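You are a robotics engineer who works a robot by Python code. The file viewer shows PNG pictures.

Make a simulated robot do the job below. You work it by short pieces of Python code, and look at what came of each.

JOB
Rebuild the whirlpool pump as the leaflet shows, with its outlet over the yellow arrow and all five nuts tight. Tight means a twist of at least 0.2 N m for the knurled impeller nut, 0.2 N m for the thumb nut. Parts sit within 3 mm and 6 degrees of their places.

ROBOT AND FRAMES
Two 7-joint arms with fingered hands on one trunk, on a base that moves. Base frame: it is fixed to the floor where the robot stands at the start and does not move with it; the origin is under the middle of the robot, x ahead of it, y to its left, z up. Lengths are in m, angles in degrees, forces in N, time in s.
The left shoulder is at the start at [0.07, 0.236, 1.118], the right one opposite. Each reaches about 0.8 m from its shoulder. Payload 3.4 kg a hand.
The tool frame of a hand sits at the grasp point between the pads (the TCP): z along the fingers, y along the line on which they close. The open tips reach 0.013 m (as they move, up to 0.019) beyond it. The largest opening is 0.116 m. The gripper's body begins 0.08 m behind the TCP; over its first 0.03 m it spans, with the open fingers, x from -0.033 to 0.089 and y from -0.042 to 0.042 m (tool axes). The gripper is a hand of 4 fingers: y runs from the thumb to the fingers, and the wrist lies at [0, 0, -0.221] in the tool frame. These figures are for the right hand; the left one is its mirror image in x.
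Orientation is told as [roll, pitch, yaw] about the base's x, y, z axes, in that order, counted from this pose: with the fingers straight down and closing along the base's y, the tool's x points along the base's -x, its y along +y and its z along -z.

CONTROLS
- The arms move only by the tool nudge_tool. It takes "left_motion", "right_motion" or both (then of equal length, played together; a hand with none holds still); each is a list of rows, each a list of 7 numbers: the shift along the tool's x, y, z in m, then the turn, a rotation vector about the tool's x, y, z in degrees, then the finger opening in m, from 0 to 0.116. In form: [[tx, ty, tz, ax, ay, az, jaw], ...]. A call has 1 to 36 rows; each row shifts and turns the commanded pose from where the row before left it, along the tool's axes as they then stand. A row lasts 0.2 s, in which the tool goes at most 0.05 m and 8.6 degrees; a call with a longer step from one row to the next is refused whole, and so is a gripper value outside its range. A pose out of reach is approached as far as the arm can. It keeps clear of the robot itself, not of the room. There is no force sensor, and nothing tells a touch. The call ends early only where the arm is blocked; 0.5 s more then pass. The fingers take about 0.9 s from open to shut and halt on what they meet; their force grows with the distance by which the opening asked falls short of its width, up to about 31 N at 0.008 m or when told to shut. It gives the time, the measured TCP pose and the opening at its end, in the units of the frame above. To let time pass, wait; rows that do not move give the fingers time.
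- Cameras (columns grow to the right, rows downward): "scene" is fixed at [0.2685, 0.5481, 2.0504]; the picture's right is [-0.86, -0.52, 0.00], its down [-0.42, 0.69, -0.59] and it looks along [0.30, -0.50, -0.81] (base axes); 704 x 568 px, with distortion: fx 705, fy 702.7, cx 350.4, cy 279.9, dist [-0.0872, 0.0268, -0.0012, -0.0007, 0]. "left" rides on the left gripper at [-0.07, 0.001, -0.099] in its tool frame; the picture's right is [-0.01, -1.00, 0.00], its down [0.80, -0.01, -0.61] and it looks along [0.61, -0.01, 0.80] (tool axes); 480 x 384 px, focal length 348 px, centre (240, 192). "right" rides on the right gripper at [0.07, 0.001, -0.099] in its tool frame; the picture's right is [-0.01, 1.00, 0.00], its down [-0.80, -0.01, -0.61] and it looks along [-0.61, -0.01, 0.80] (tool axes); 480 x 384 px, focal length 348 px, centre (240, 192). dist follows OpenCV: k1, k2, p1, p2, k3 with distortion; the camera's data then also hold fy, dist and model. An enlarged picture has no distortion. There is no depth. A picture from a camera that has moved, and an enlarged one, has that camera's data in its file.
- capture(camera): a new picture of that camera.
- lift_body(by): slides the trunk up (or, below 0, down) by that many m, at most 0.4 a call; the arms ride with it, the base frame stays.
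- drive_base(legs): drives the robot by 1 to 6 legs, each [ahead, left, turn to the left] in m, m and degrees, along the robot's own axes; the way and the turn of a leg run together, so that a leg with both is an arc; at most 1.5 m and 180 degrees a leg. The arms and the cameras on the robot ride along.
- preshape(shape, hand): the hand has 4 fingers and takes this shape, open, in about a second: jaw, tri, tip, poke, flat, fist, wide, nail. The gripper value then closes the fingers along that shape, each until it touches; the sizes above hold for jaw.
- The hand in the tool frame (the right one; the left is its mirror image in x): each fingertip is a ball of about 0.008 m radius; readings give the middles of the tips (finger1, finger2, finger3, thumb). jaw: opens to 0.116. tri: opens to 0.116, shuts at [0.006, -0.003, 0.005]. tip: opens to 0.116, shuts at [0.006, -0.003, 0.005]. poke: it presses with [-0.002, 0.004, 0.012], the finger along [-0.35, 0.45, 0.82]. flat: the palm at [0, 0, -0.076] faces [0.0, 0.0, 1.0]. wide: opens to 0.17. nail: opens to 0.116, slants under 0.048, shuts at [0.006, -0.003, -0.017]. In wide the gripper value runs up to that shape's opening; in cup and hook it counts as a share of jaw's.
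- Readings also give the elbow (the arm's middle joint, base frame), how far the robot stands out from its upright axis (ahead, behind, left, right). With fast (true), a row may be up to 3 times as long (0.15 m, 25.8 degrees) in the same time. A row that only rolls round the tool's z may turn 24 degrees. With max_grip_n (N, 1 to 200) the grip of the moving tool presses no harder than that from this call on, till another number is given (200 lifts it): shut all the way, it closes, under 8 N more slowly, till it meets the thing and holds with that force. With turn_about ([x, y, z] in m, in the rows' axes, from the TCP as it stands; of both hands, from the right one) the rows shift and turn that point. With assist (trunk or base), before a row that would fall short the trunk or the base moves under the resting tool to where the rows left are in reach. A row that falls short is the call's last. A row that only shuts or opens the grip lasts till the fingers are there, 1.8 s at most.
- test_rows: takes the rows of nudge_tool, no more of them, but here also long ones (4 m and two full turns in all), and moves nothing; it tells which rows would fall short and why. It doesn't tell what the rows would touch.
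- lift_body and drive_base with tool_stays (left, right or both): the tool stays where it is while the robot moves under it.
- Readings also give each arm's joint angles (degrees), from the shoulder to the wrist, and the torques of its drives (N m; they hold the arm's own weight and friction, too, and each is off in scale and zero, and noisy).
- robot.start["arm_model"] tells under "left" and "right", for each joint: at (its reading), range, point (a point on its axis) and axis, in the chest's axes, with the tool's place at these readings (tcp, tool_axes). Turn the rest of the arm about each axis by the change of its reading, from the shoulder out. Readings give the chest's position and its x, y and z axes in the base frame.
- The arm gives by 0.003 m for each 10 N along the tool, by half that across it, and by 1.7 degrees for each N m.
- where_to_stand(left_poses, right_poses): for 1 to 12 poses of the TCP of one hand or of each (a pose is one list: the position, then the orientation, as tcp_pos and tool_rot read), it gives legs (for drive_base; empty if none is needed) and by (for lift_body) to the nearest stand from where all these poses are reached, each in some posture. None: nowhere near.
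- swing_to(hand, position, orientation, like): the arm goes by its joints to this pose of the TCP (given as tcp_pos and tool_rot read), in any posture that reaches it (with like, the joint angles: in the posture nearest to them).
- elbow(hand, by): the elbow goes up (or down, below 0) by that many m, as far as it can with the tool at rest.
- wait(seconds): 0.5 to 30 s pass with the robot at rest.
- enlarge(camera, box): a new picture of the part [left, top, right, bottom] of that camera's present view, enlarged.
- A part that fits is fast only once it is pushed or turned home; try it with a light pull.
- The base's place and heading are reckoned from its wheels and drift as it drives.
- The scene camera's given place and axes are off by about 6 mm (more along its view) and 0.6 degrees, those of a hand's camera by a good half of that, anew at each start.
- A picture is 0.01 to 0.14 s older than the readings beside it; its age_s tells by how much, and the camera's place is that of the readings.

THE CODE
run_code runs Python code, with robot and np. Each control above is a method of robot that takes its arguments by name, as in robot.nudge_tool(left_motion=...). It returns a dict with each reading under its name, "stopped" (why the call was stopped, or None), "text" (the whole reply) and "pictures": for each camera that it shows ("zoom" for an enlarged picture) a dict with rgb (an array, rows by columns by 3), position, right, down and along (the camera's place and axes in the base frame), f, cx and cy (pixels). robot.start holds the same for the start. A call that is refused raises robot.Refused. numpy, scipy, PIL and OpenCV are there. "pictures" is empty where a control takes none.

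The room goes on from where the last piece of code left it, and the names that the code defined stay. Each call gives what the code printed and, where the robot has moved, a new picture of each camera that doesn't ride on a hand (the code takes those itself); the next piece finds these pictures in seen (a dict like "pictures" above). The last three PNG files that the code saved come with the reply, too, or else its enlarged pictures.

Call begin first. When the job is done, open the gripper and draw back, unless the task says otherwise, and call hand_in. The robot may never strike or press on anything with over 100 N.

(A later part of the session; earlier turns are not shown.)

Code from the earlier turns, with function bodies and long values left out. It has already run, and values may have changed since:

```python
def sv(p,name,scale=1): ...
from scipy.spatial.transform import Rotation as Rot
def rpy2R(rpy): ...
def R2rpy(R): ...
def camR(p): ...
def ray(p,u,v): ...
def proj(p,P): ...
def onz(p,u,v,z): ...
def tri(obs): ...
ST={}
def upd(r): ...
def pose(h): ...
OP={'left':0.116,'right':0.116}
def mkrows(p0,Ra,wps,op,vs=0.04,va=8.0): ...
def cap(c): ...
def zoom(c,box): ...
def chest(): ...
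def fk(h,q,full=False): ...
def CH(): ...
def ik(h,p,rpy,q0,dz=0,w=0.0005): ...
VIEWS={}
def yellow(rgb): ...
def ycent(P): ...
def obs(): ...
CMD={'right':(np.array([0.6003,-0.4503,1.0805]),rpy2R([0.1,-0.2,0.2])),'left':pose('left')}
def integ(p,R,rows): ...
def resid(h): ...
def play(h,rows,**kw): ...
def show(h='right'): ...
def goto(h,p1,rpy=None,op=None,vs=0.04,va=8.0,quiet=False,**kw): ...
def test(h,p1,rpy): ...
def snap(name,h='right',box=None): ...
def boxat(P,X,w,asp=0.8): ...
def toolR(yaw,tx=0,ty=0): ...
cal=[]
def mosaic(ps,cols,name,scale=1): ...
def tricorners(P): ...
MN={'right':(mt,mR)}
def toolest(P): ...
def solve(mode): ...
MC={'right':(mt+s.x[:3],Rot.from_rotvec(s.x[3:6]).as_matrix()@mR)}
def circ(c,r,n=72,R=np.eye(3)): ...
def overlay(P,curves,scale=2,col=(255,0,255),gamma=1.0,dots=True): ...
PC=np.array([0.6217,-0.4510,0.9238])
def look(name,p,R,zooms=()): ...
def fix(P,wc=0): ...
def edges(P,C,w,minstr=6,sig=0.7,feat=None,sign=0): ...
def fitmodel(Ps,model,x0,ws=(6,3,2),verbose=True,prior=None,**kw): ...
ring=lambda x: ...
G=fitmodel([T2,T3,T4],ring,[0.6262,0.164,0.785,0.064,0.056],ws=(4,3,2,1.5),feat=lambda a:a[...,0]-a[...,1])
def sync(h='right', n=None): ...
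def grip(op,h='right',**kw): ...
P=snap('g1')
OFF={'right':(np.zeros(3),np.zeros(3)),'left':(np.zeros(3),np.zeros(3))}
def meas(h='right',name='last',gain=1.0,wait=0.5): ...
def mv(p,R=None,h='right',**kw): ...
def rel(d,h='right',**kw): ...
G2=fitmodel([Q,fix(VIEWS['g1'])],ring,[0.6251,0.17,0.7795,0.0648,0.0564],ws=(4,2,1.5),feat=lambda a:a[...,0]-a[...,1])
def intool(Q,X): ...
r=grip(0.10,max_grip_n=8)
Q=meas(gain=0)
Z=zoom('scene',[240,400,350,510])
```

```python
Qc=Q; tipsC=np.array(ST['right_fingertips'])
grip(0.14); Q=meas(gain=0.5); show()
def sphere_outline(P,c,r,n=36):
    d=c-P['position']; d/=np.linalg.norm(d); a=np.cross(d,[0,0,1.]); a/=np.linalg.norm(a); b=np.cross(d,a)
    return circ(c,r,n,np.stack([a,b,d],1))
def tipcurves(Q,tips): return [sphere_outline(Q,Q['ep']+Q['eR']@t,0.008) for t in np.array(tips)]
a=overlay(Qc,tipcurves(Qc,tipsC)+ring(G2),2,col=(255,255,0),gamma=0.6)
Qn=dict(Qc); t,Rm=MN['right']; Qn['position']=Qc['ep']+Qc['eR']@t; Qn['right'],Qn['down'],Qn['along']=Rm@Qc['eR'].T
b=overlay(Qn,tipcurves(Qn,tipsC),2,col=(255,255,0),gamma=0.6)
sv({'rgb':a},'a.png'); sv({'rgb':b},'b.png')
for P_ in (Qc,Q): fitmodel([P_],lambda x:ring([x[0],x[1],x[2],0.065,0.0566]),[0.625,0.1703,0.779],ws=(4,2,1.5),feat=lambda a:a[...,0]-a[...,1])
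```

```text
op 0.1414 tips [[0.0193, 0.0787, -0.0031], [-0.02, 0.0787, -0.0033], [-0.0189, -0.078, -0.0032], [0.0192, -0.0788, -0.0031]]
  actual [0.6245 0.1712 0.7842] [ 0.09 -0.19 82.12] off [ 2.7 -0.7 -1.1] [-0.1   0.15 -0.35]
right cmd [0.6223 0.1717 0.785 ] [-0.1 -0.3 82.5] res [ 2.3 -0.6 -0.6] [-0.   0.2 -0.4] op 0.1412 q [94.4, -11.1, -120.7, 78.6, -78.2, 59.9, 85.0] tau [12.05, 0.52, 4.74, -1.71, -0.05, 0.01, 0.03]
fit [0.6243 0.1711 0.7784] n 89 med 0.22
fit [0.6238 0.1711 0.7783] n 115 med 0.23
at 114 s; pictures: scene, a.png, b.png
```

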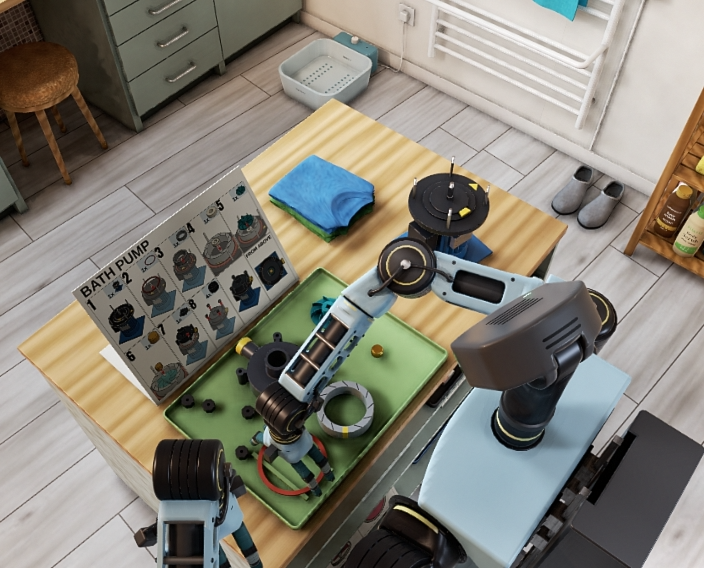

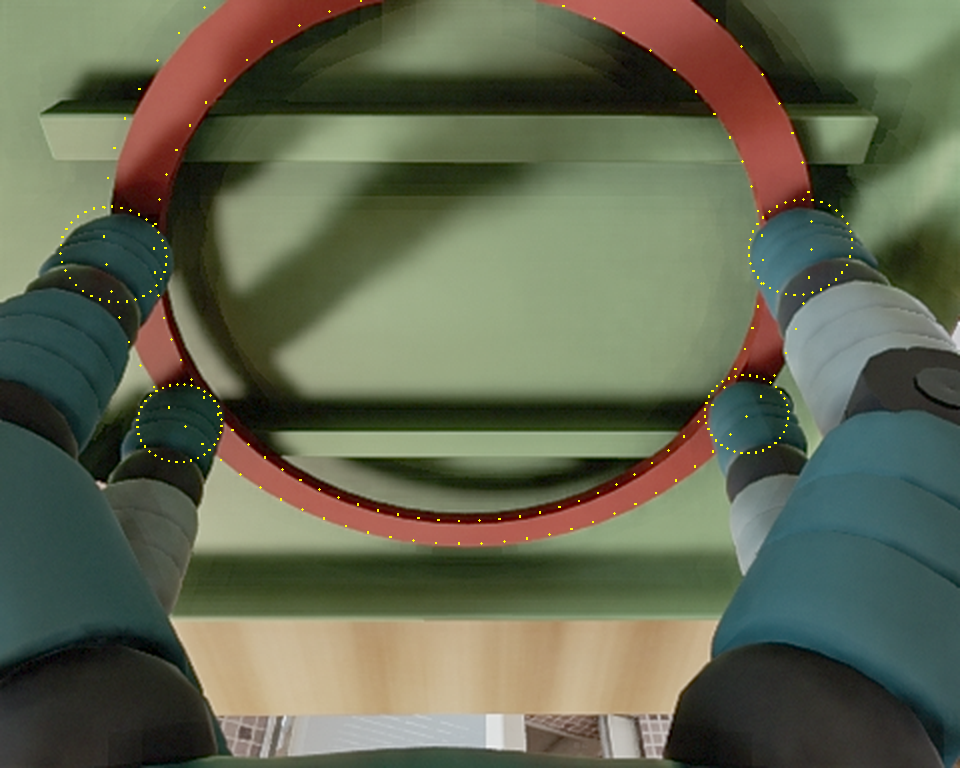

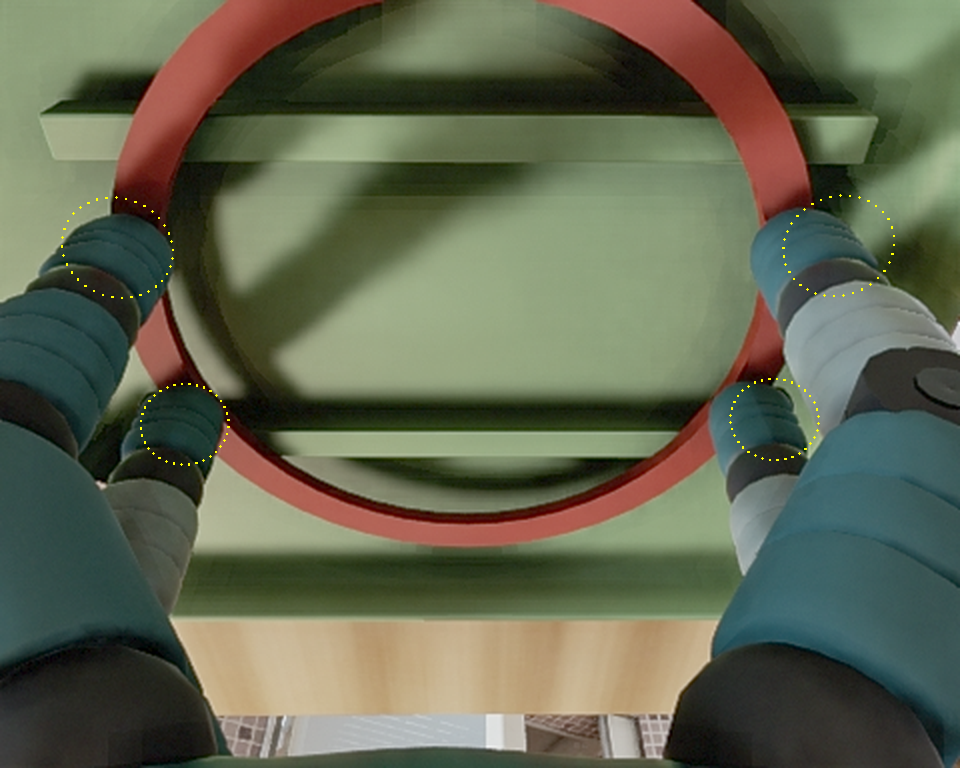

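```python
mv([0.6245,0.1708,0.779],[0,0,82],vs=0.01); Q=meas(gain=0.0)
grip(0.131); show()
r=grip(0.115,max_grip_n=6); show()
Q=meas(gain=0); sv(Q,'b.png',1.5)
```

```text
right cmd [0.6218 0.1715 0.7801] [-0.1 -0.1 82.3] res [ 3.  -0.4 -0.6] [ 0.1  0.2 -0.2] op 0.1412 q [93.8, -11.4, -121.2, 78.1, -78.5, 59.5, 85.0] tau [11.66, 0.06, 4.56, -1.77, -0.05, 0.07, -0.02]
  actual [0.625  0.171  0.7795] [ 0.06 -0.2  82.18] off [ 2.7 -0.7 -1.1] [-0.1   0.15 -0.35]
op 0.1283 tips [[0.0189, 0.0728, -0.0002], [-0.0197, 0.0731, 0.0007], [-0.0191, -0.0744, -0.0004], [0.0184, -0.0739, 0.001]]
right cmd [0.6218 0.1715 0.7801] [-0.1 -0.1 82.3] res [ 2.9 -0.4 -0.8] [ 0.1  0.2 -0.2] op 0.1283 q [93.8, -11.4, -121.2, 78.1, -78.5, 59.5, 85.0] tau [12.0, 0.4, 4.76, -1.48, -0.02, 0.04, 0.01]
op 0.1271 tips [[0.0188, 0.0686, 0.0031], [-0.0189, 0.0683, 0.0022], [-0.0192, -0.0687, 0.002], [0.0193, -0.0686, 0.002]]
right cmd [0.6218 0.1715 0.7801] [-0.1 -0.1 82.3] res [ 2.7 -0.4 -0.2] [ 0.1  0.3 -0.2] op 0.1271 q [93.8, -11.3, -121.1, 78.0, -78.4, 59.6, 84.9] tau [11.27, 0.89, 4.26, -1.75, -0.17, -0.01, 0.02]
  actual [0.6246 0.1713 0.7801] [ 0.07 -0.31 82.2 ] off [ 2.7 -0.7 -1.1] [-0.1   0.15 -0.35]
at 118 s; pictures: scene, b.png
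```

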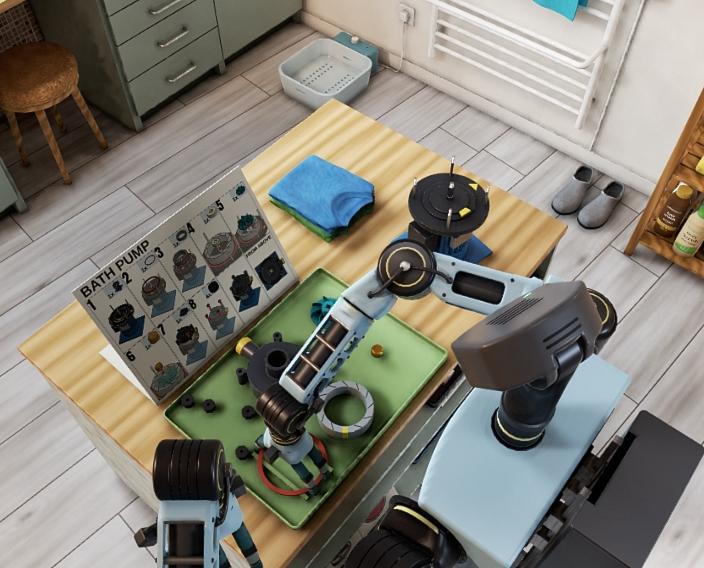

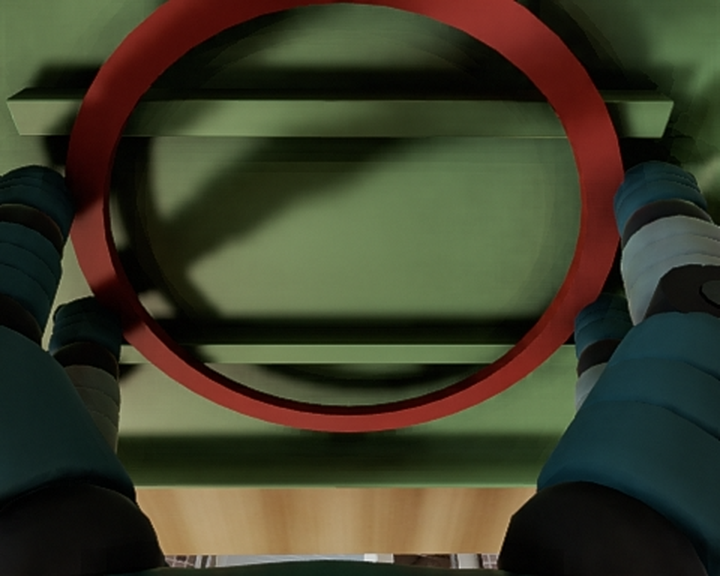

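```python
rel([0,0,0.012],vs=0.004); rel([0,0,0.06],vs=0.015); Q=meas(gain=0.5); print(ST['right_fingertips'])
def toolcam(P):
    Q=dict(P); t,Rm=MC[P['h']]; Q['position']=t.copy(); Q['right'],Q['down'],Q['along']=Rm; return Q
def tilt(a,b): return Rot.from_rotvec([a,b,0]).as_matrix()
redf=lambda a:a[...,0]-a[...,1]
gmodel=lambda x:[circ(x[:3],0.065,R=tilt(x[3],x[4])),circ(x[:3],0.0566,R=tilt(x[3],x[4]))]
GH=fitmodel([toolcam(Q)],gmodel,[0,0,0.0015,0,0],ws=(5,3,1.5),feat=redf); print(np.degrees(GH[3:]))
sv({'rgb':overlay(toolcam(Q),gmodel(GH),2,col=(0,255,255))},'a.png')
```

```text
right cmd [0.6218 0.1715 0.7921] [-0.1 -0.1 82.3] res [ 2.6  0.1 -1.6] [ 0.1  0.2 -0.2] op 0.1263 q [95.2, -10.8, -120.1, 79.2, -77.9, 60.4, 85.2] tau [12.47, 0.18, 4.86, -1.84, 0.01, 0.04, -0.01]
right cmd [0.6218 0.1715 0.8521] [-0.1 -0.1 82.3] res [ 2.2  0.9 -1.3] [ 0.1  0.1 -0.2] op 0.1249 q [101.9, -7.8, -114.5, 84.1, -74.3, 65.6, 85.7] tau [11.41, 1.12, 5.0, -2.02, 0.04, 0.11, -0.03]
  actual [0.6235 0.172  0.8502] [ 0.06 -0.22 82.16] off [ 2.2 -0.1 -1.5] [ 0.01  0.17 -0.27]
[[0.0188, 0.0686, 0.0031], [-0.0189, 0.0683, 0.0022], [-0.0197, -0.0692, 0.0027], [0.019, -0.0687, 0.0026]]
fit [ 0.0001  0.0002  0.0025 -0.0005  0.0031] n 96 med 0.26
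[-0.031   0.1758]
at 121 s; pictures: scene, a.png
```

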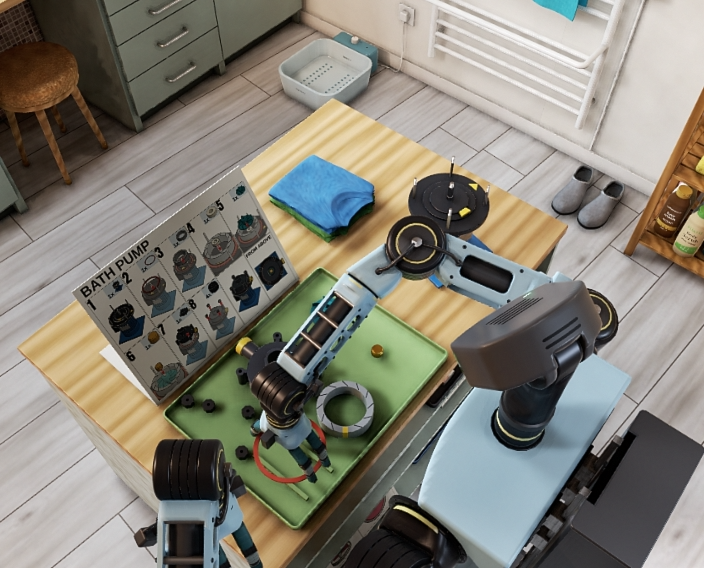

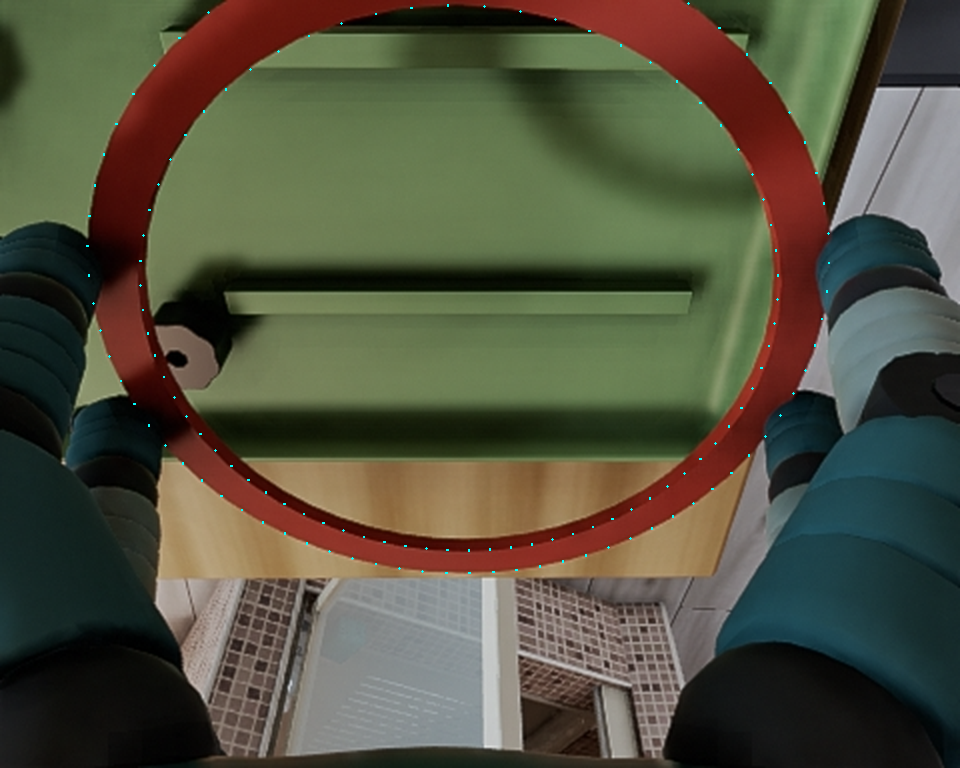

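```python
CV=[fix(VIEWS[n],wc=1) for n in cal]
pl=fitmodel(CV,lambda x:[circ(x[:3],x[3])],[*PC,0.0875],ws=(3,2,1.5))
s1=fitmodel(CV,lambda x:[circ(x[:3],x[3])],[PC[0],PC[1],0.927,0.056],ws=(2,1.5,1.5),minstr=2)
s2=fitmodel(CV,lambda x:[circ(x[:3],x[3])],[PC[0],PC[1],0.930,0.0415],ws=(2,1.5,1.5),minstr=2)
ZV=[fix(VIEWS[n+'k'],wc=1) for n in cal]
cs=[circ(pl[:3],pl[3],200),circ(s1[:3],s1[3],200),circ(s2[:3],s2[3],200)]
mosaic([overlay(ZV[i],cs,1,gamma=0.5) for i in (0,2,4,6,9,11)],3,'a.png')
rel([0,0,0.06],vs=0.03)
mv([0.62,-0.15,1.03],[0,0,68],vs=0.025)
mv([PC[0],PC[1],1.02],[0,0,68],vs=0.025); Q=meas(); sv(Q,'b.png',2)
```

```text
fit [ 0.622  -0.4511  0.9224  0.0871] n 679 med 0.4
fit [ 0.6221 -0.4516  0.9287  0.0556] n 618 med 0.54
fit [ 0.6222 -0.4517  0.9309  0.0414] n 675 med 0.47
right cmd [0.6218 0.1715 0.9121] [-0.1 -0.1 82.3] res [ 2.5  3.3 -1.6] [ 0.2  0.1 -0.2] op 0.1249 q [107.4, -5.6, -108.9, 85.5, -70.1, 71.4, 84.7] tau [12.33, 1.83, 5.29, -2.26, 0.02, 0.09, 0.0]
right cmd [ 0.6178 -0.1499  1.0315] [-0.2 -0.  68.3] res [ 0.7 -0.5  0.2] [-0.1  0.2 -0.2] op 0.1132 q [127.4, 54.2, -113.9, 112.8, -68.1, 88.8, 67.7] tau [9.93, -2.71, 5.38, -2.28, -0.01, 0.06, -0.04]
right cmd [ 0.6195 -0.4509  1.0215] [-0.2 -0.  68.3] res [-0.1 -1.3  2.2] [-0.1  0.2 -0.2] op 0.1147 q [128.7, 71.8, -122.8, 75.8, -80.3, 96.9, 15.0] tau [8.84, -6.09, 5.47, -1.46, -0.11, -0.11, -0.04]
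  actual [ 0.6192 -0.4531  1.0226] [-0.04  0.13 68.1 ] off [-0.3 -2.1  1.1] [-0.12  0.18 -0.16]
at 130 s; pictures: scene, a.png, b.png
```

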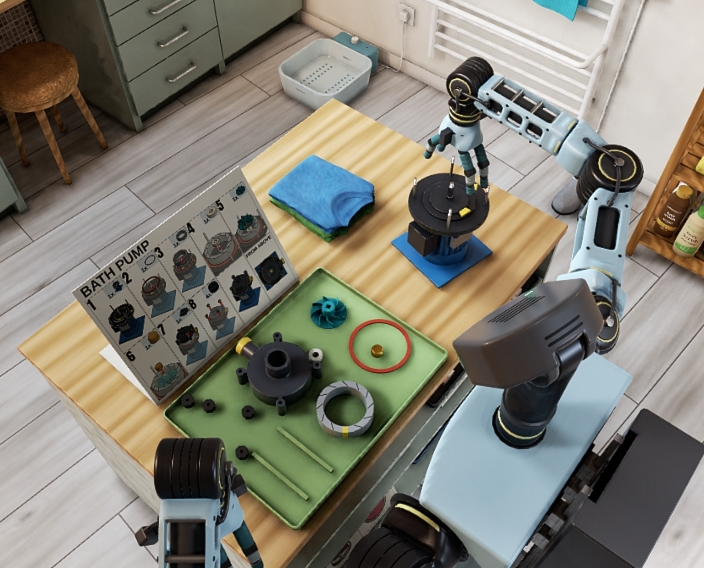

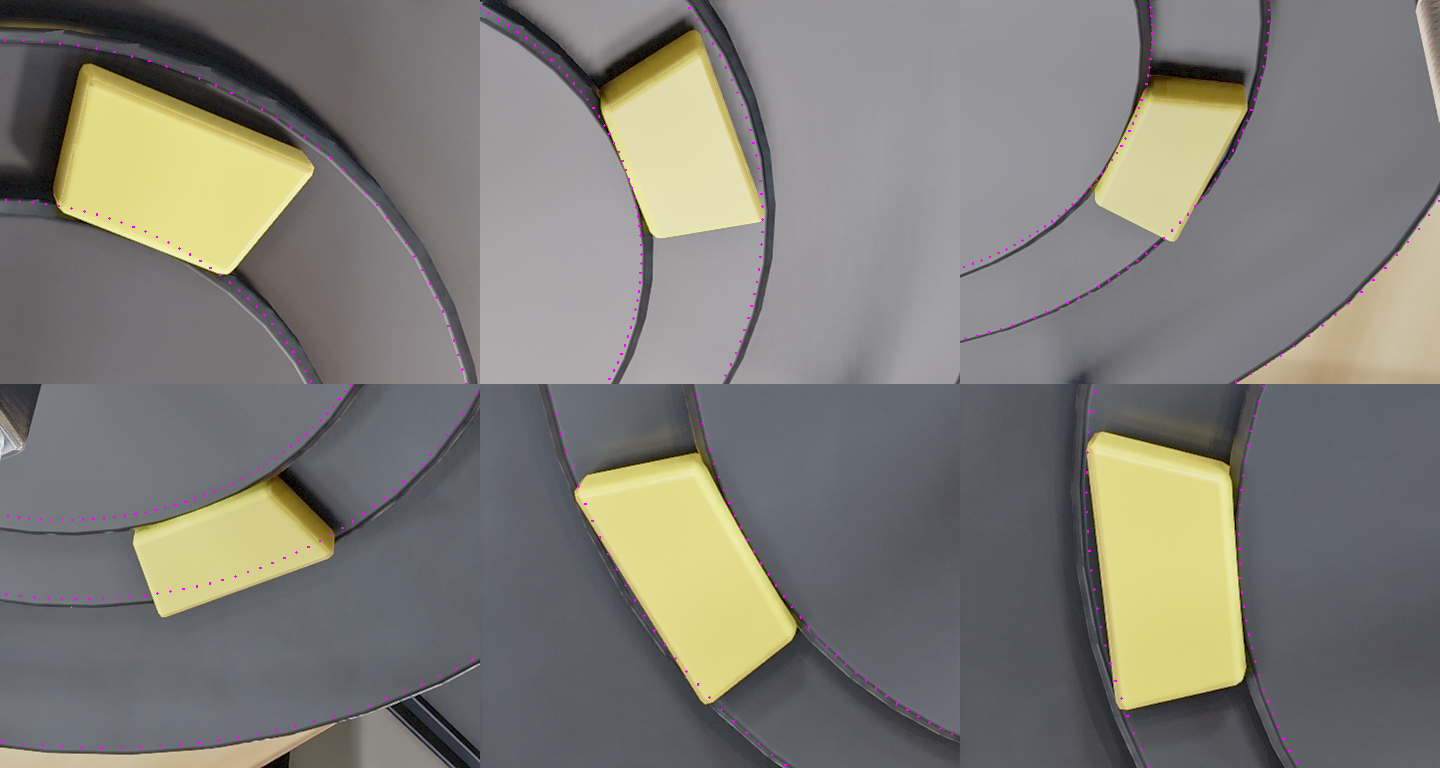

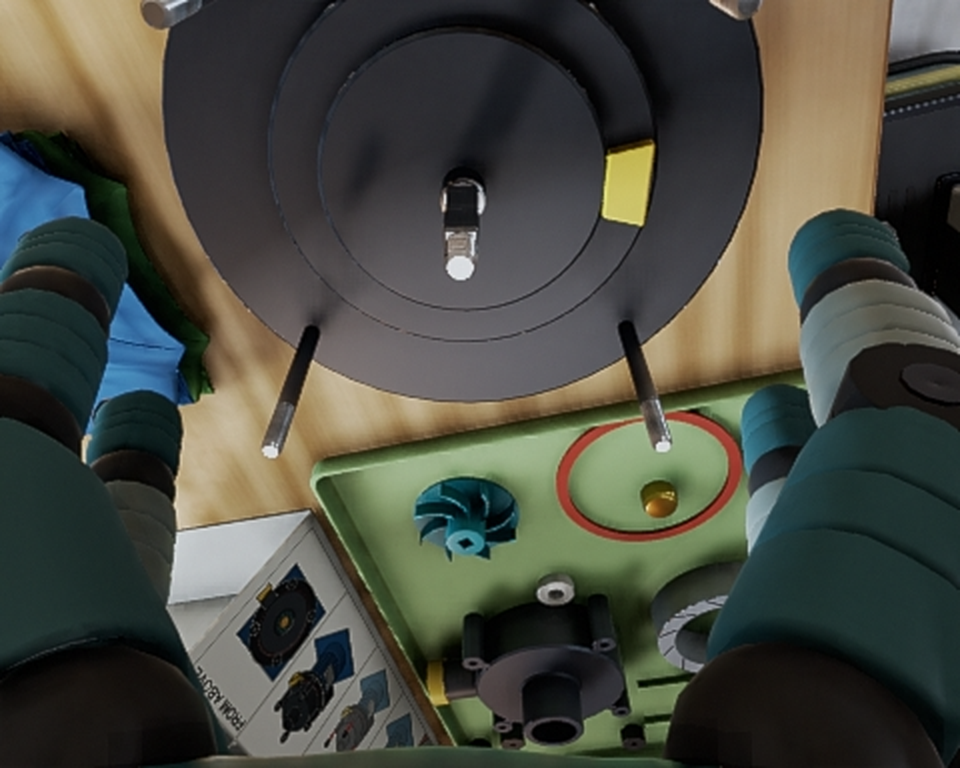

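```python
grip(0.116)
mv([0.62,-0.25,1.03],[0,0,82]); 
r=upd(robot.preshape(shape='nail',hand='right'))
mv([0.61,-0.15,0.86],[0,0,82]); Qa=meas(name='ga')
mv([0.63,-0.13,0.86],[0,0,172]); Qb=meas(name='gb')
print(onz(Qa,240,100,0.772))
mosaic([Qa,Qb],2,'a.png',1.5)
grip(0.02,max_grip_n=10)
Z=zoom('scene',[330,280,440,390]); sv(Z,'b.png'); Q=meas(gain=0.5); sv(Q,'c.png',1.5)
```

```text
op 0.1149 tips [[0.0183, 0.0655, 0.0047], [-0.019, 0.0659, 0.0049], [-0.0187, -0.0668, 0.0045], [0.0192, -0.0664, 0.005]]
right cmd [ 0.6203 -0.2479  1.0289] [-0.2 -0.1 82.2] res [ 1.7 -0.1 -0.5] [-0.1 -0.  -0.5] op 0.115 q [128.4, 65.8, -117.0, 107.3, -73.4, 93.7, 38.7] tau [9.18, -3.86, 5.62, -1.93, 0.0, -0.08, -0.01]
right cmd [ 0.6103 -0.1479  0.8589] [-0.2 -0.1 82.2] res [-0.3 -2.1  2.4] [-0.1  0.1 -0.5] op 0.115 q [110.6, 53.2, -125.9, 117.1, -87.6, 67.4, 59.9] tau [10.05, -1.06, 5.1, -1.23, -0.11, -0.08, -0.03]
  actual [ 0.6109 -0.1503  0.8604] [-0.15  0.02 81.7 ] off [ 0.7 -2.5  1.5] [-0.16  0.03 -0.47]
right cmd [ 0.6293 -0.1275  0.8585] [ -0.2   0.  172.5] res [ 1.1 -0.4 -1.1] [-0.3  0.4 -0.2] op 0.115 q [106.3, 47.6, -121.3, 112.1, -86.6, 68.6, -29.6] tau [12.01, -0.63, 5.42, -1.11, 0.01, 0.07, -0.05]
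  actual [ 0.6308 -0.1285  0.8584] [  0.17  -0.25 172.24] off [ 1.5 -1.  -0.1] [-0.3   0.3  -0.22]
[ 0.6081 -0.1437  0.772 ]
op 0.0202 tips [[0.019, 0.0179, -0.0173], [-0.019, 0.0178, -0.0165], [-0.0199, -0.0184, -0.0168], [0.0195, -0.0172, -0.0183]]
  actual [ 0.6308 -0.1285  0.8584] [  0.17  -0.25 172.23] off [ 1.5 -1.  -0.1] [-0.3   0.3  -0.23]
at 142 s; pictures: scene, a.png, b.png, c.png
```

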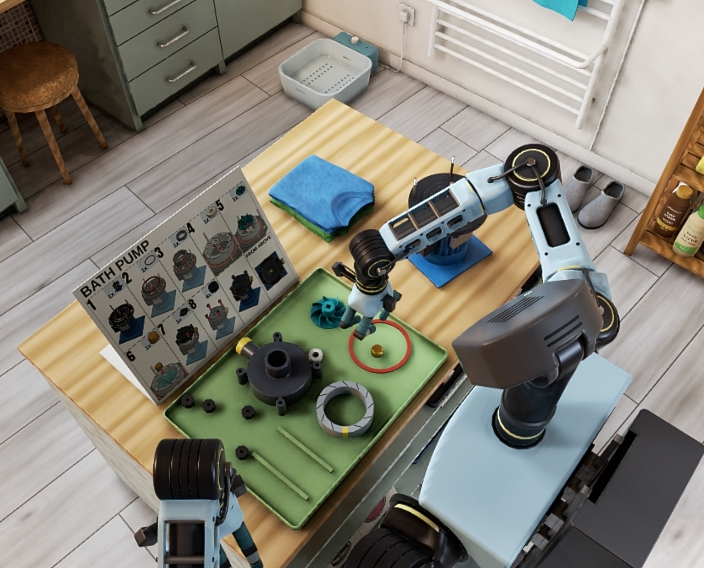

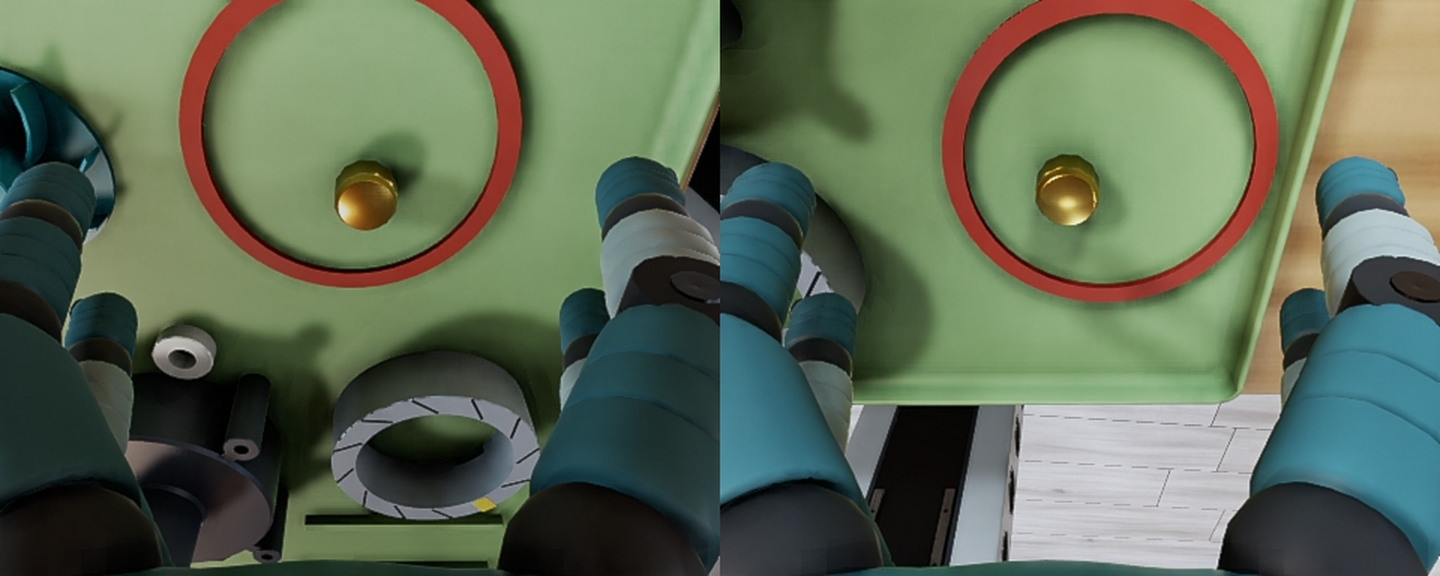

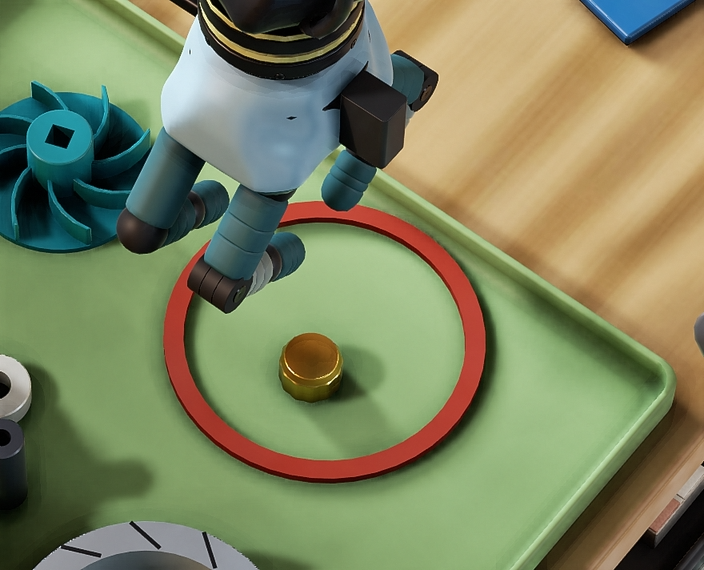

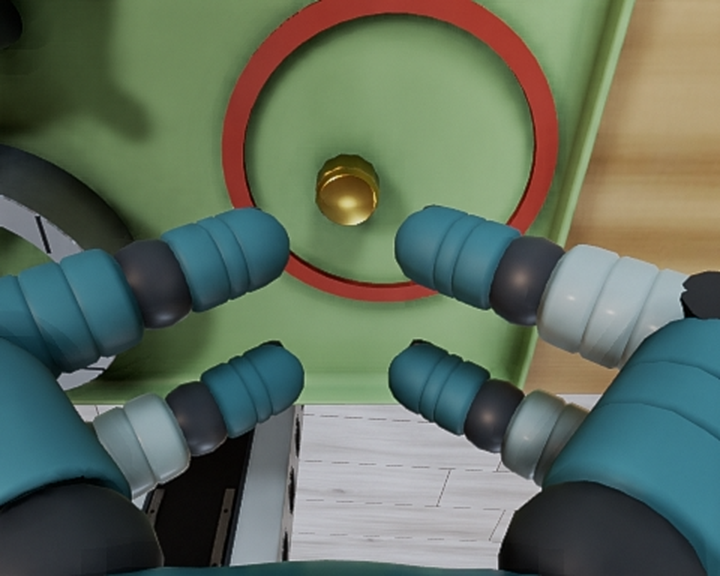

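```python
G=fitmodel([Qa,Qb],ring,[0.613,-0.147,0.772,0.065,0.0566],ws=(6,4,2,1.5),feat=redf)
print('brass',tri([(Qa,366/1.5,203/1.5),(Qb,(1066-720)/1.5,200/1.5)]))
mosaic([overlay(P,ring(G),1.5,col=(0,255,255)) for P in (Qa,Qb)],2,'a.png')
ang=np.radians(125); er=np.array([np.cos(ang),np.sin(ang),0]); GP=G[:3]+er*0.0577; print(GP)
mv([GP[0],GP[1],0.79],[0,0,35],vs=0.02); Q=meas(); sv(Q,'b.png',1.5)
```

```text
fit [ 0.612  -0.1418  0.7692  0.0657  0.0571] n 227 med 0.24
brass (array([ 0.6086, -0.1243,  0.7792]), [0.0005, 0.0005])
[ 0.5789 -0.0945  0.7692]
right cmd [ 0.5775 -0.0936  0.7901] [ 0.1 -0.4 35.2] res [-0.1 -0.3  0.3] [-0.4  0.1 -0.2] op 0.0201 q [98.6, 44.6, -125.7, 119.6, -100.2, 61.3, 122.6] tau [10.89, -0.24, 5.05, 0.53, -0.07, -0.05, 0.03]
  actual [ 0.5783 -0.0945  0.7914] [-0.21 -0.15 35.09] off [ 0.9 -0.9  1.3] [-0.38  0.05 -0.14]
at 146 s; pictures: scene, a.png, b.png
```

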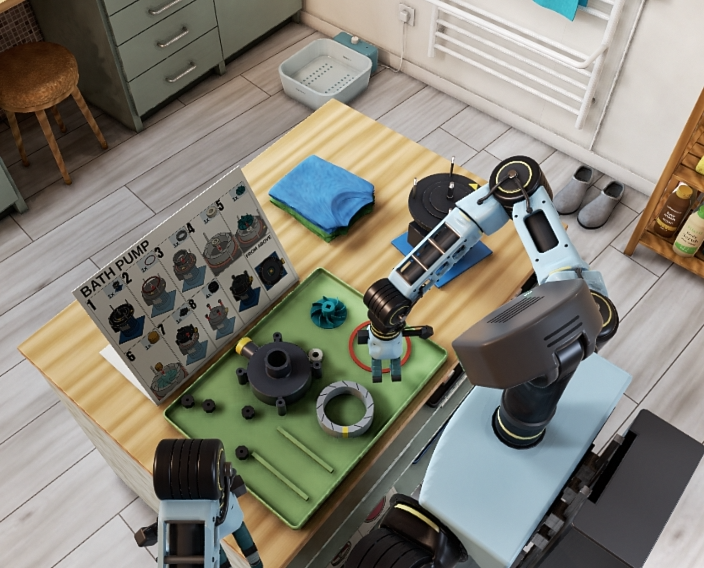

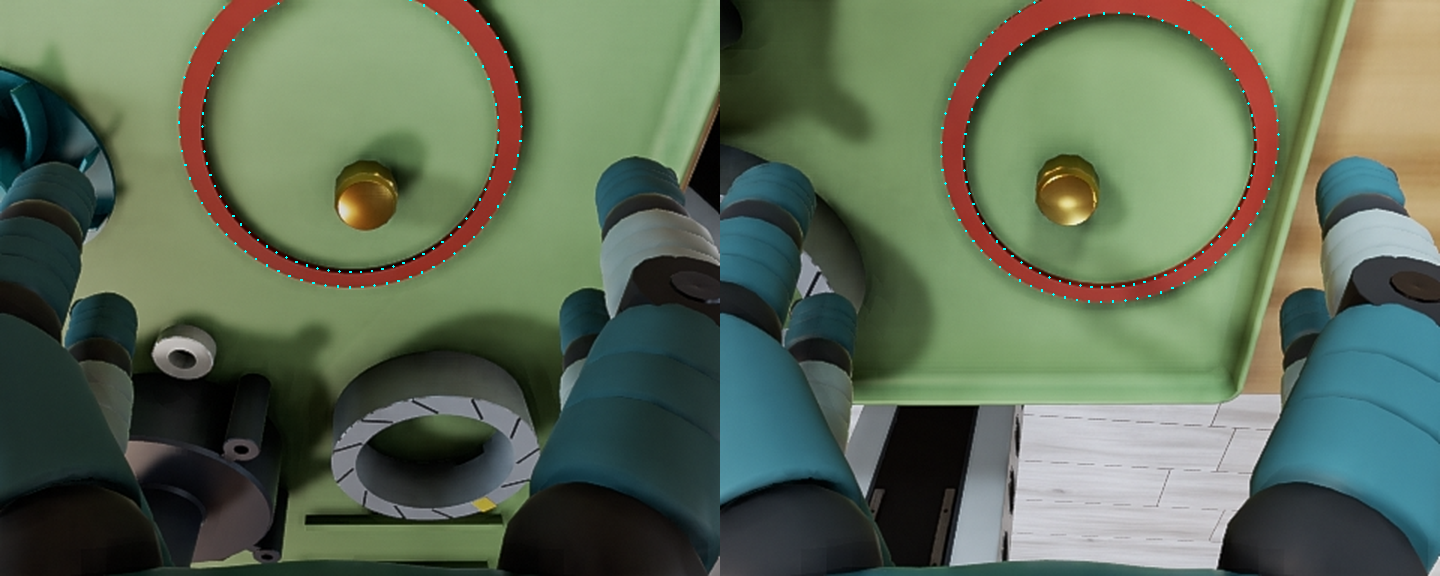

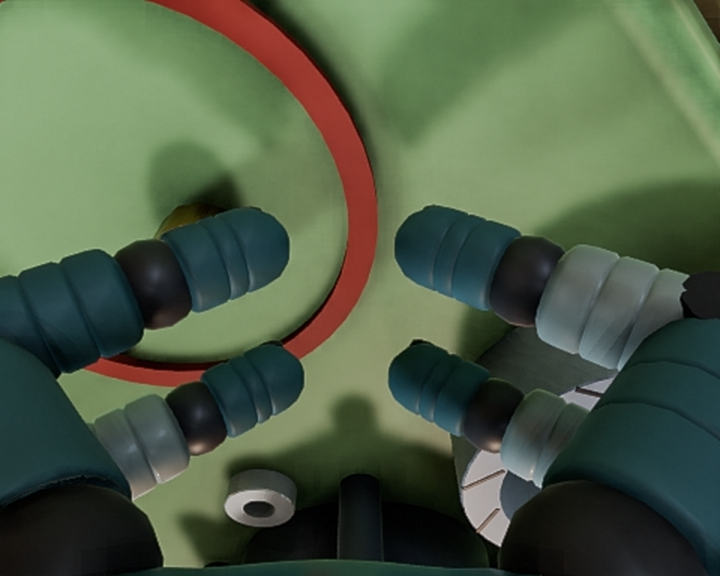

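```python
def jac(h='right'):
    P,Rt,pts,axs=fk(h,ST[h+'_joint angles'],True); c,T=CH()
    Jv=np.array([T@np.cross(a,P-p) for a,p in zip(axs,pts)]); Jw=np.array([T@a for a in axs]); return Jv,Jw
def tau(h='right'): return np.array(ST[h+'_joint torques'])
def tauavg(n=3,h='right'):
    t=[tau(h)]
    for i in range(n-1): upd(robot.wait(seconds=0.5)); t.append(tau(h))
    return np.mean(t,0)
TSIG=np.array([0.3,0.3,0.22,0.18,0.07,0.07,0.035])
def force(t,t0,h='right'):
    Jv,_=jac(h); A=Jv/TSIG[:,None]; F=np.linalg.lstsq(A,-(t-t0)/TSIG,rcond=None)[0]
    a=A[:,2]; fz=a@(-(t-t0)/TSIG)/(a@a); return F,fz
def probe(dz,n,fmax=4,h='right',t0=None,navg=2):
    if t0 is None: t0=tauavg(4,h)
    for i in range(n):
        rel([0,0,-dz],h,vs=0.01,quiet=True); t=tauavg(navg,h); F,fz=force(t,t0,h); d,a=resid(h)
        print('z_nom %.4f'%(CMD[h][0][2]+OFF[h][0][2]),'dev',(d-OFF[h][0]*1e3).round(1),'F',F.round(1),'fz %.1f'%fz,'t7 %.2f'%(t[6]-t0[6]),'op',ST[h+'_opening'])
        if fz>fmax: return True
    return False
mv([GP[0],GP[1],0.767],[0,0,35],vs=0.008); Q=meas(gain=0.5)
probe(0.0015,9,fmax=3.5); Q=meas(gain=0); sv(Q,'a.png',1.5); print(ST['right_fingertips'])
```

```text
right cmd [ 0.5781 -0.0936  0.7657] [ 0.3 -0.3 35.1] res [ 2.7 -0.7 -1.2] [-0.1  0.1 -0. ] op 0.0201 q [94.9, 43.1, -126.4, 116.4, -102.4, 58.7, 122.4] tau [10.4, -0.65, 4.71, -0.07, -0.04, -0.08, 0.06]
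  actual [ 0.581  -0.0942  0.7656] [ 0.32 -0.12 35.16] off [ 1.9 -0.7  0.6] [-0.21  0.1  -0.05]
z_nom 0.7648 dev [ 0.2  0.2 -0.2] F [-0.3 -0.1  1. ] fz 0.6 t7 -0.01 op 0.0201
z_nom 0.7633 dev [-0.2 -0.6 -0.4] F [ 0.  -0.1  0.5] fz 0.5 t7 0.02 op 0.0201
z_nom 0.7618 dev [-0.8  0.6  0.2] F [-0.1 -0.1  0.5] fz 0.3 t7 0.00 op 0.0201
z_nom 0.7603 dev [-1.2  0.5  0.2] F [-0.1  0.1  2.8] fz 2.8 t7 0.02 op 0.0201
z_nom 0.7588 dev [0.9 1.1 0.4] F [-0.2  0.   4.1] fz 4.0 t7 0.00 op 0.0201
  actual [ 0.5806 -0.0936  0.7595] [ 0.01 -0.25 35.11] off [ 1.9 -0.7  0.6] [-0.21  0.1  -0.05]
[[0.019, 0.0179, -0.0173], [-0.019, 0.0178, -0.0165], [-0.0188, -0.0176, -0.0173], [0.0195, -0.0172, -0.0183]]
at 155 s; pictures: scene, a.png
```

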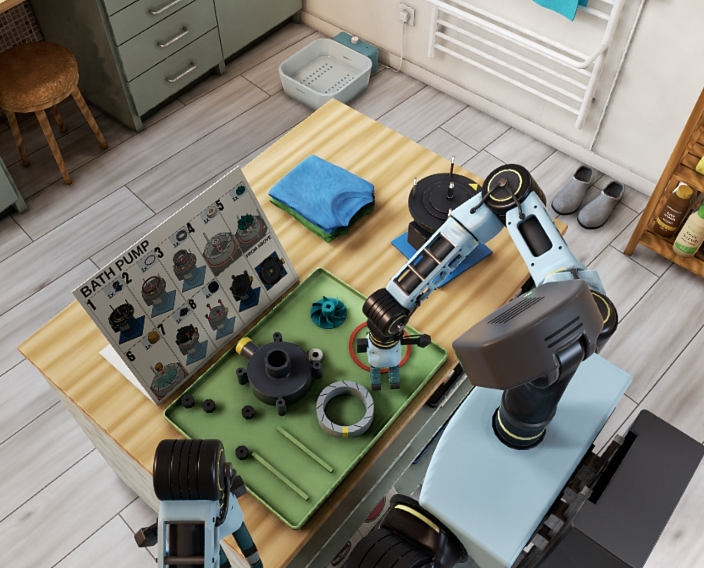

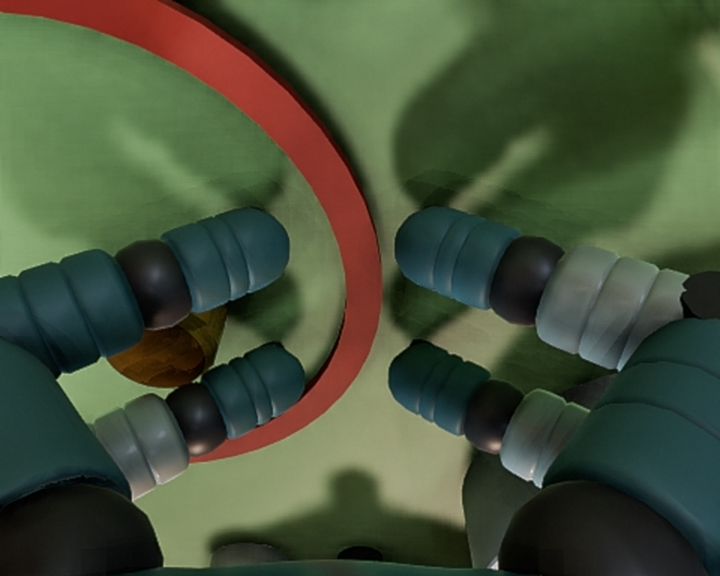

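```python
rel([0,0,0.0008],quiet=True)
grip(0.0,max_grip_n=5); Q=meas(gain=0); a=Q['rgb']; show()
rel([0,0,0.024],vs=0.008); Q=meas(gain=0); print(ST['right_fingertips'],ST['right_opening'])
mosaic([a,Q],2,'a.png',1.5)
Z=zoom('scene',[330,300,440,410]); sv(Z,'b.png')
```

```text
op 0.0012 tips [[0.0191, 0.0088, -0.0168], [-0.0188, 0.0089, -0.0173], [-0.0197, -0.0093, -0.0169], [0.0193, -0.0088, -0.0171]]
  actual [ 0.579  -0.0938  0.7598] [ 0.36 -0.16 35.19] off [ 1.9 -0.7  0.6] [-0.21  0.1  -0.05]
right cmd [ 0.5781 -0.0936  0.759 ] [ 0.3 -0.3 35.1] res [ 0.7 -0.2  1.1] [0.1 0.1 0.1] op 0.0012 q [94.0, 42.8, -126.6, 115.8, -103.2, 58.1, 122.6] tau [10.94, -0.57, 4.66, 0.66, 0.05, 0.03, -0.01]
right cmd [ 0.5781 -0.0936  0.783 ] [ 0.3 -0.3 35.1] res [ 1.5 -0.7  1.6] [0.1 0.1 0.1] op 0.0012 q [96.8, 44.7, -125.1, 118.5, -100.8, 60.8, 121.9] tau [11.29, 0.05, 4.78, 0.57, 0.02, 0.11, -0.04]
  actual [ 0.5793 -0.0946  0.7841] [ 0.38 -0.2  35.19] off [ 1.9 -0.7  0.6] [-0.21  0.1  -0.05]
[[0.0191, 0.0088, -0.0168], [-0.0188, 0.0089, -0.0173], [-0.0197, -0.0093, -0.0169], [0.0193, -0.0088, -0.0171]] 0.0012
at 160 s; pictures: scene, a.png, b.png
```

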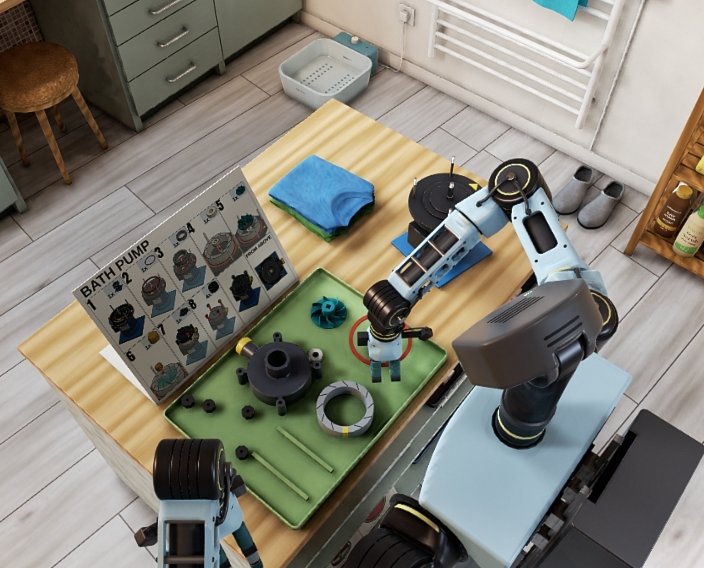

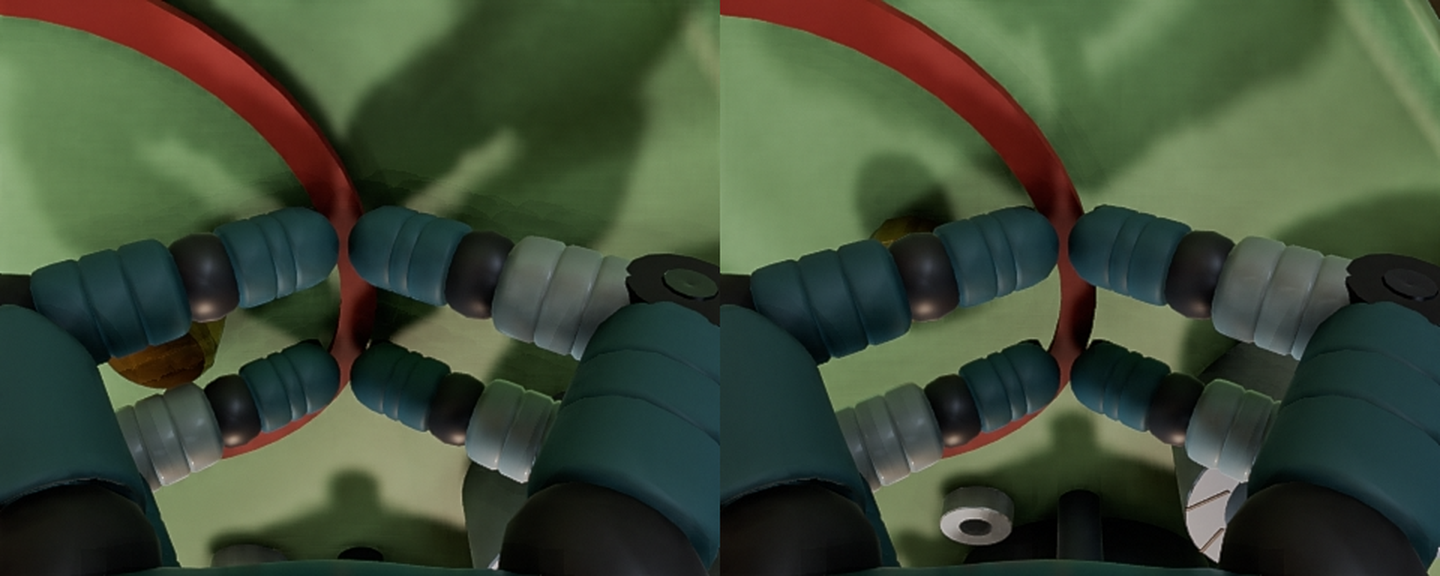

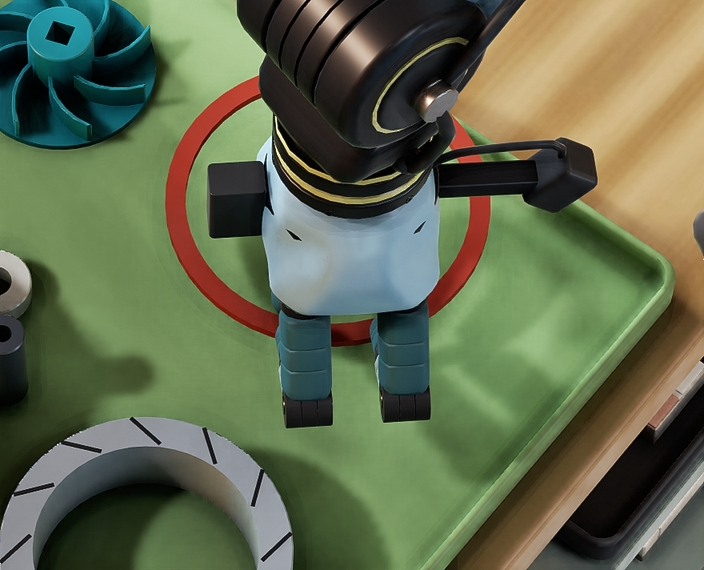

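```python
def redf2(a):
    return np.clip((a[...,0]-a[...,1])/(a.sum(-1)/3+12)*100,0,40)*2
gmodel=lambda x:[circ(x[:3],0.0652,144,R=tilt(x[3],x[4])),circ(x[:3],0.0568,144,R=tilt(x[3],x[4]))]
GH=fitmodel([toolcam(Q)],gmodel,[0,-0.0577,-0.009,0,0],ws=(5,3,1.5),feat=redf2); print(np.degrees(GH[3:]))
upd(robot.wait(seconds=8)); Q=meas(gain=0)
GH=fitmodel([toolcam(Q)],gmodel,GH,ws=(5,3,1.5),feat=redf2); print(np.degrees(GH[3:]),ST['right_opening'])
sv({'rgb':overlay(toolcam(Q),gmodel(GH),2,col=(0,255,255),gamma=0.7)},'a.png')
```

```text
fit [ 0.0032 -0.0574 -0.0163  0.0911  0.0337] n 60 med 0.38
[5.2224 1.9283]
  actual [ 0.5792 -0.0946  0.7841] [ 0.38 -0.19 35.19] off [ 1.9 -0.7  0.6] [-0.21  0.1  -0.05]
fit [ 0.0048 -0.0571 -0.0203  0.1234  0.0517] n 62 med 0.33
[7.0717 2.9605] 0.0012
at 168 s; pictures: scene, a.png
```

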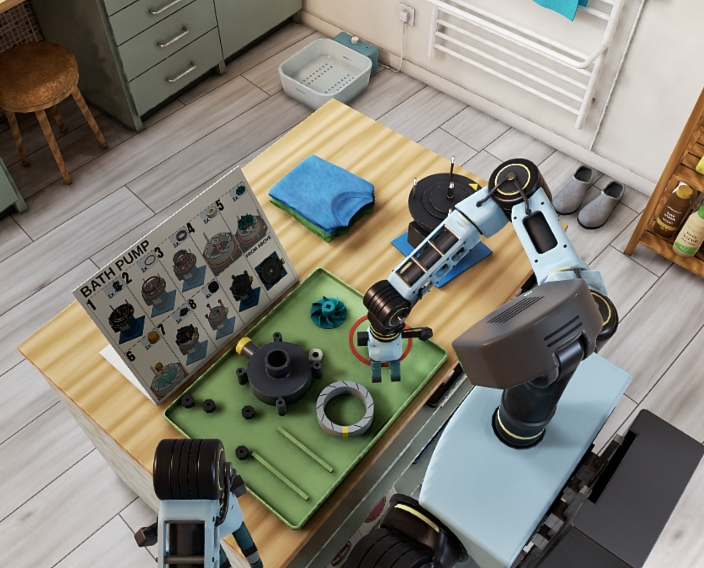

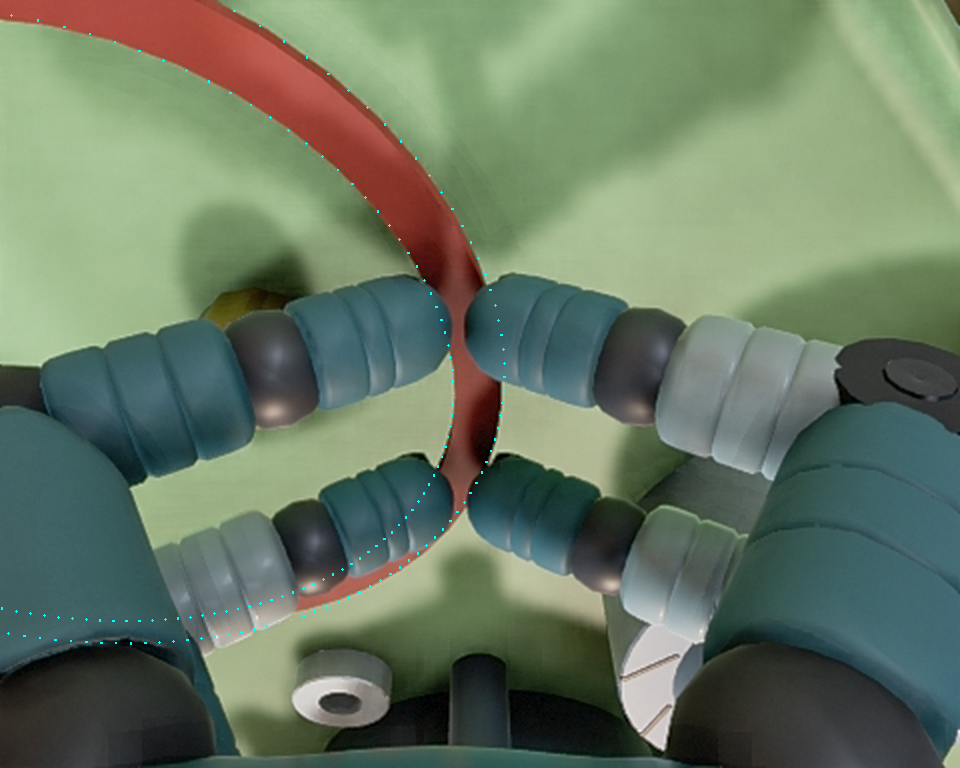

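```python
A1=Q['rgb']; upd(robot.wait(seconds=5)); Q=meas(gain=0)
def redmask(a): a=a.astype(float); return np.clip(((a[...,0]-a[...,1])/(a.sum(-1)/3+12)-0.1)*2,0,1)
for im in (A1,Q['rgb']): m=redmask(im)[:100,:240]; yy,xx=np.mgrid[:100,:240]; print(m.sum(),(m*xx).sum()/m.sum(),(m*yy).sum()/m.sum())
SP=snap('sp','scene',[390,150,510,246]); sv(SP,'a.png',2)
SD=snap('sd','scene',[250,380,390,510]); sv(SD,'b.png',1.5)
STUD=[PC+[0.0763*np.cos(np.radians(a)),0.0763*np.sin(np.radians(a)),0.060] for a in (23,113,203,293)]
print(proj(SP,np.array(STUD+[np.array([0.6218,-0.4512,0.9814]),np.array([0.5901,-0.5303,0.9243])]))*2)
```

```text
actual [ 0.5792 -0.0946  0.7841] [ 0.38 -0.19 35.19] off [ 1.9 -0.7  0.6] [-0.21  0.1  -0.05]
6604.177760028223 124.83391987461901 39.49996585599451
6196.1834410827605 130.18601487795308 39.99802031582659
[[ 296.3154  290.0392]
 [ 695.2053  646.4424]
 [1146.5976  375.8331]
 [ 742.6729   37.3931]
 [ 718.0896  341.252 ]
 [1018.6634  356.6427]]
at 174 s; pictures: scene, a.png, b.png
```

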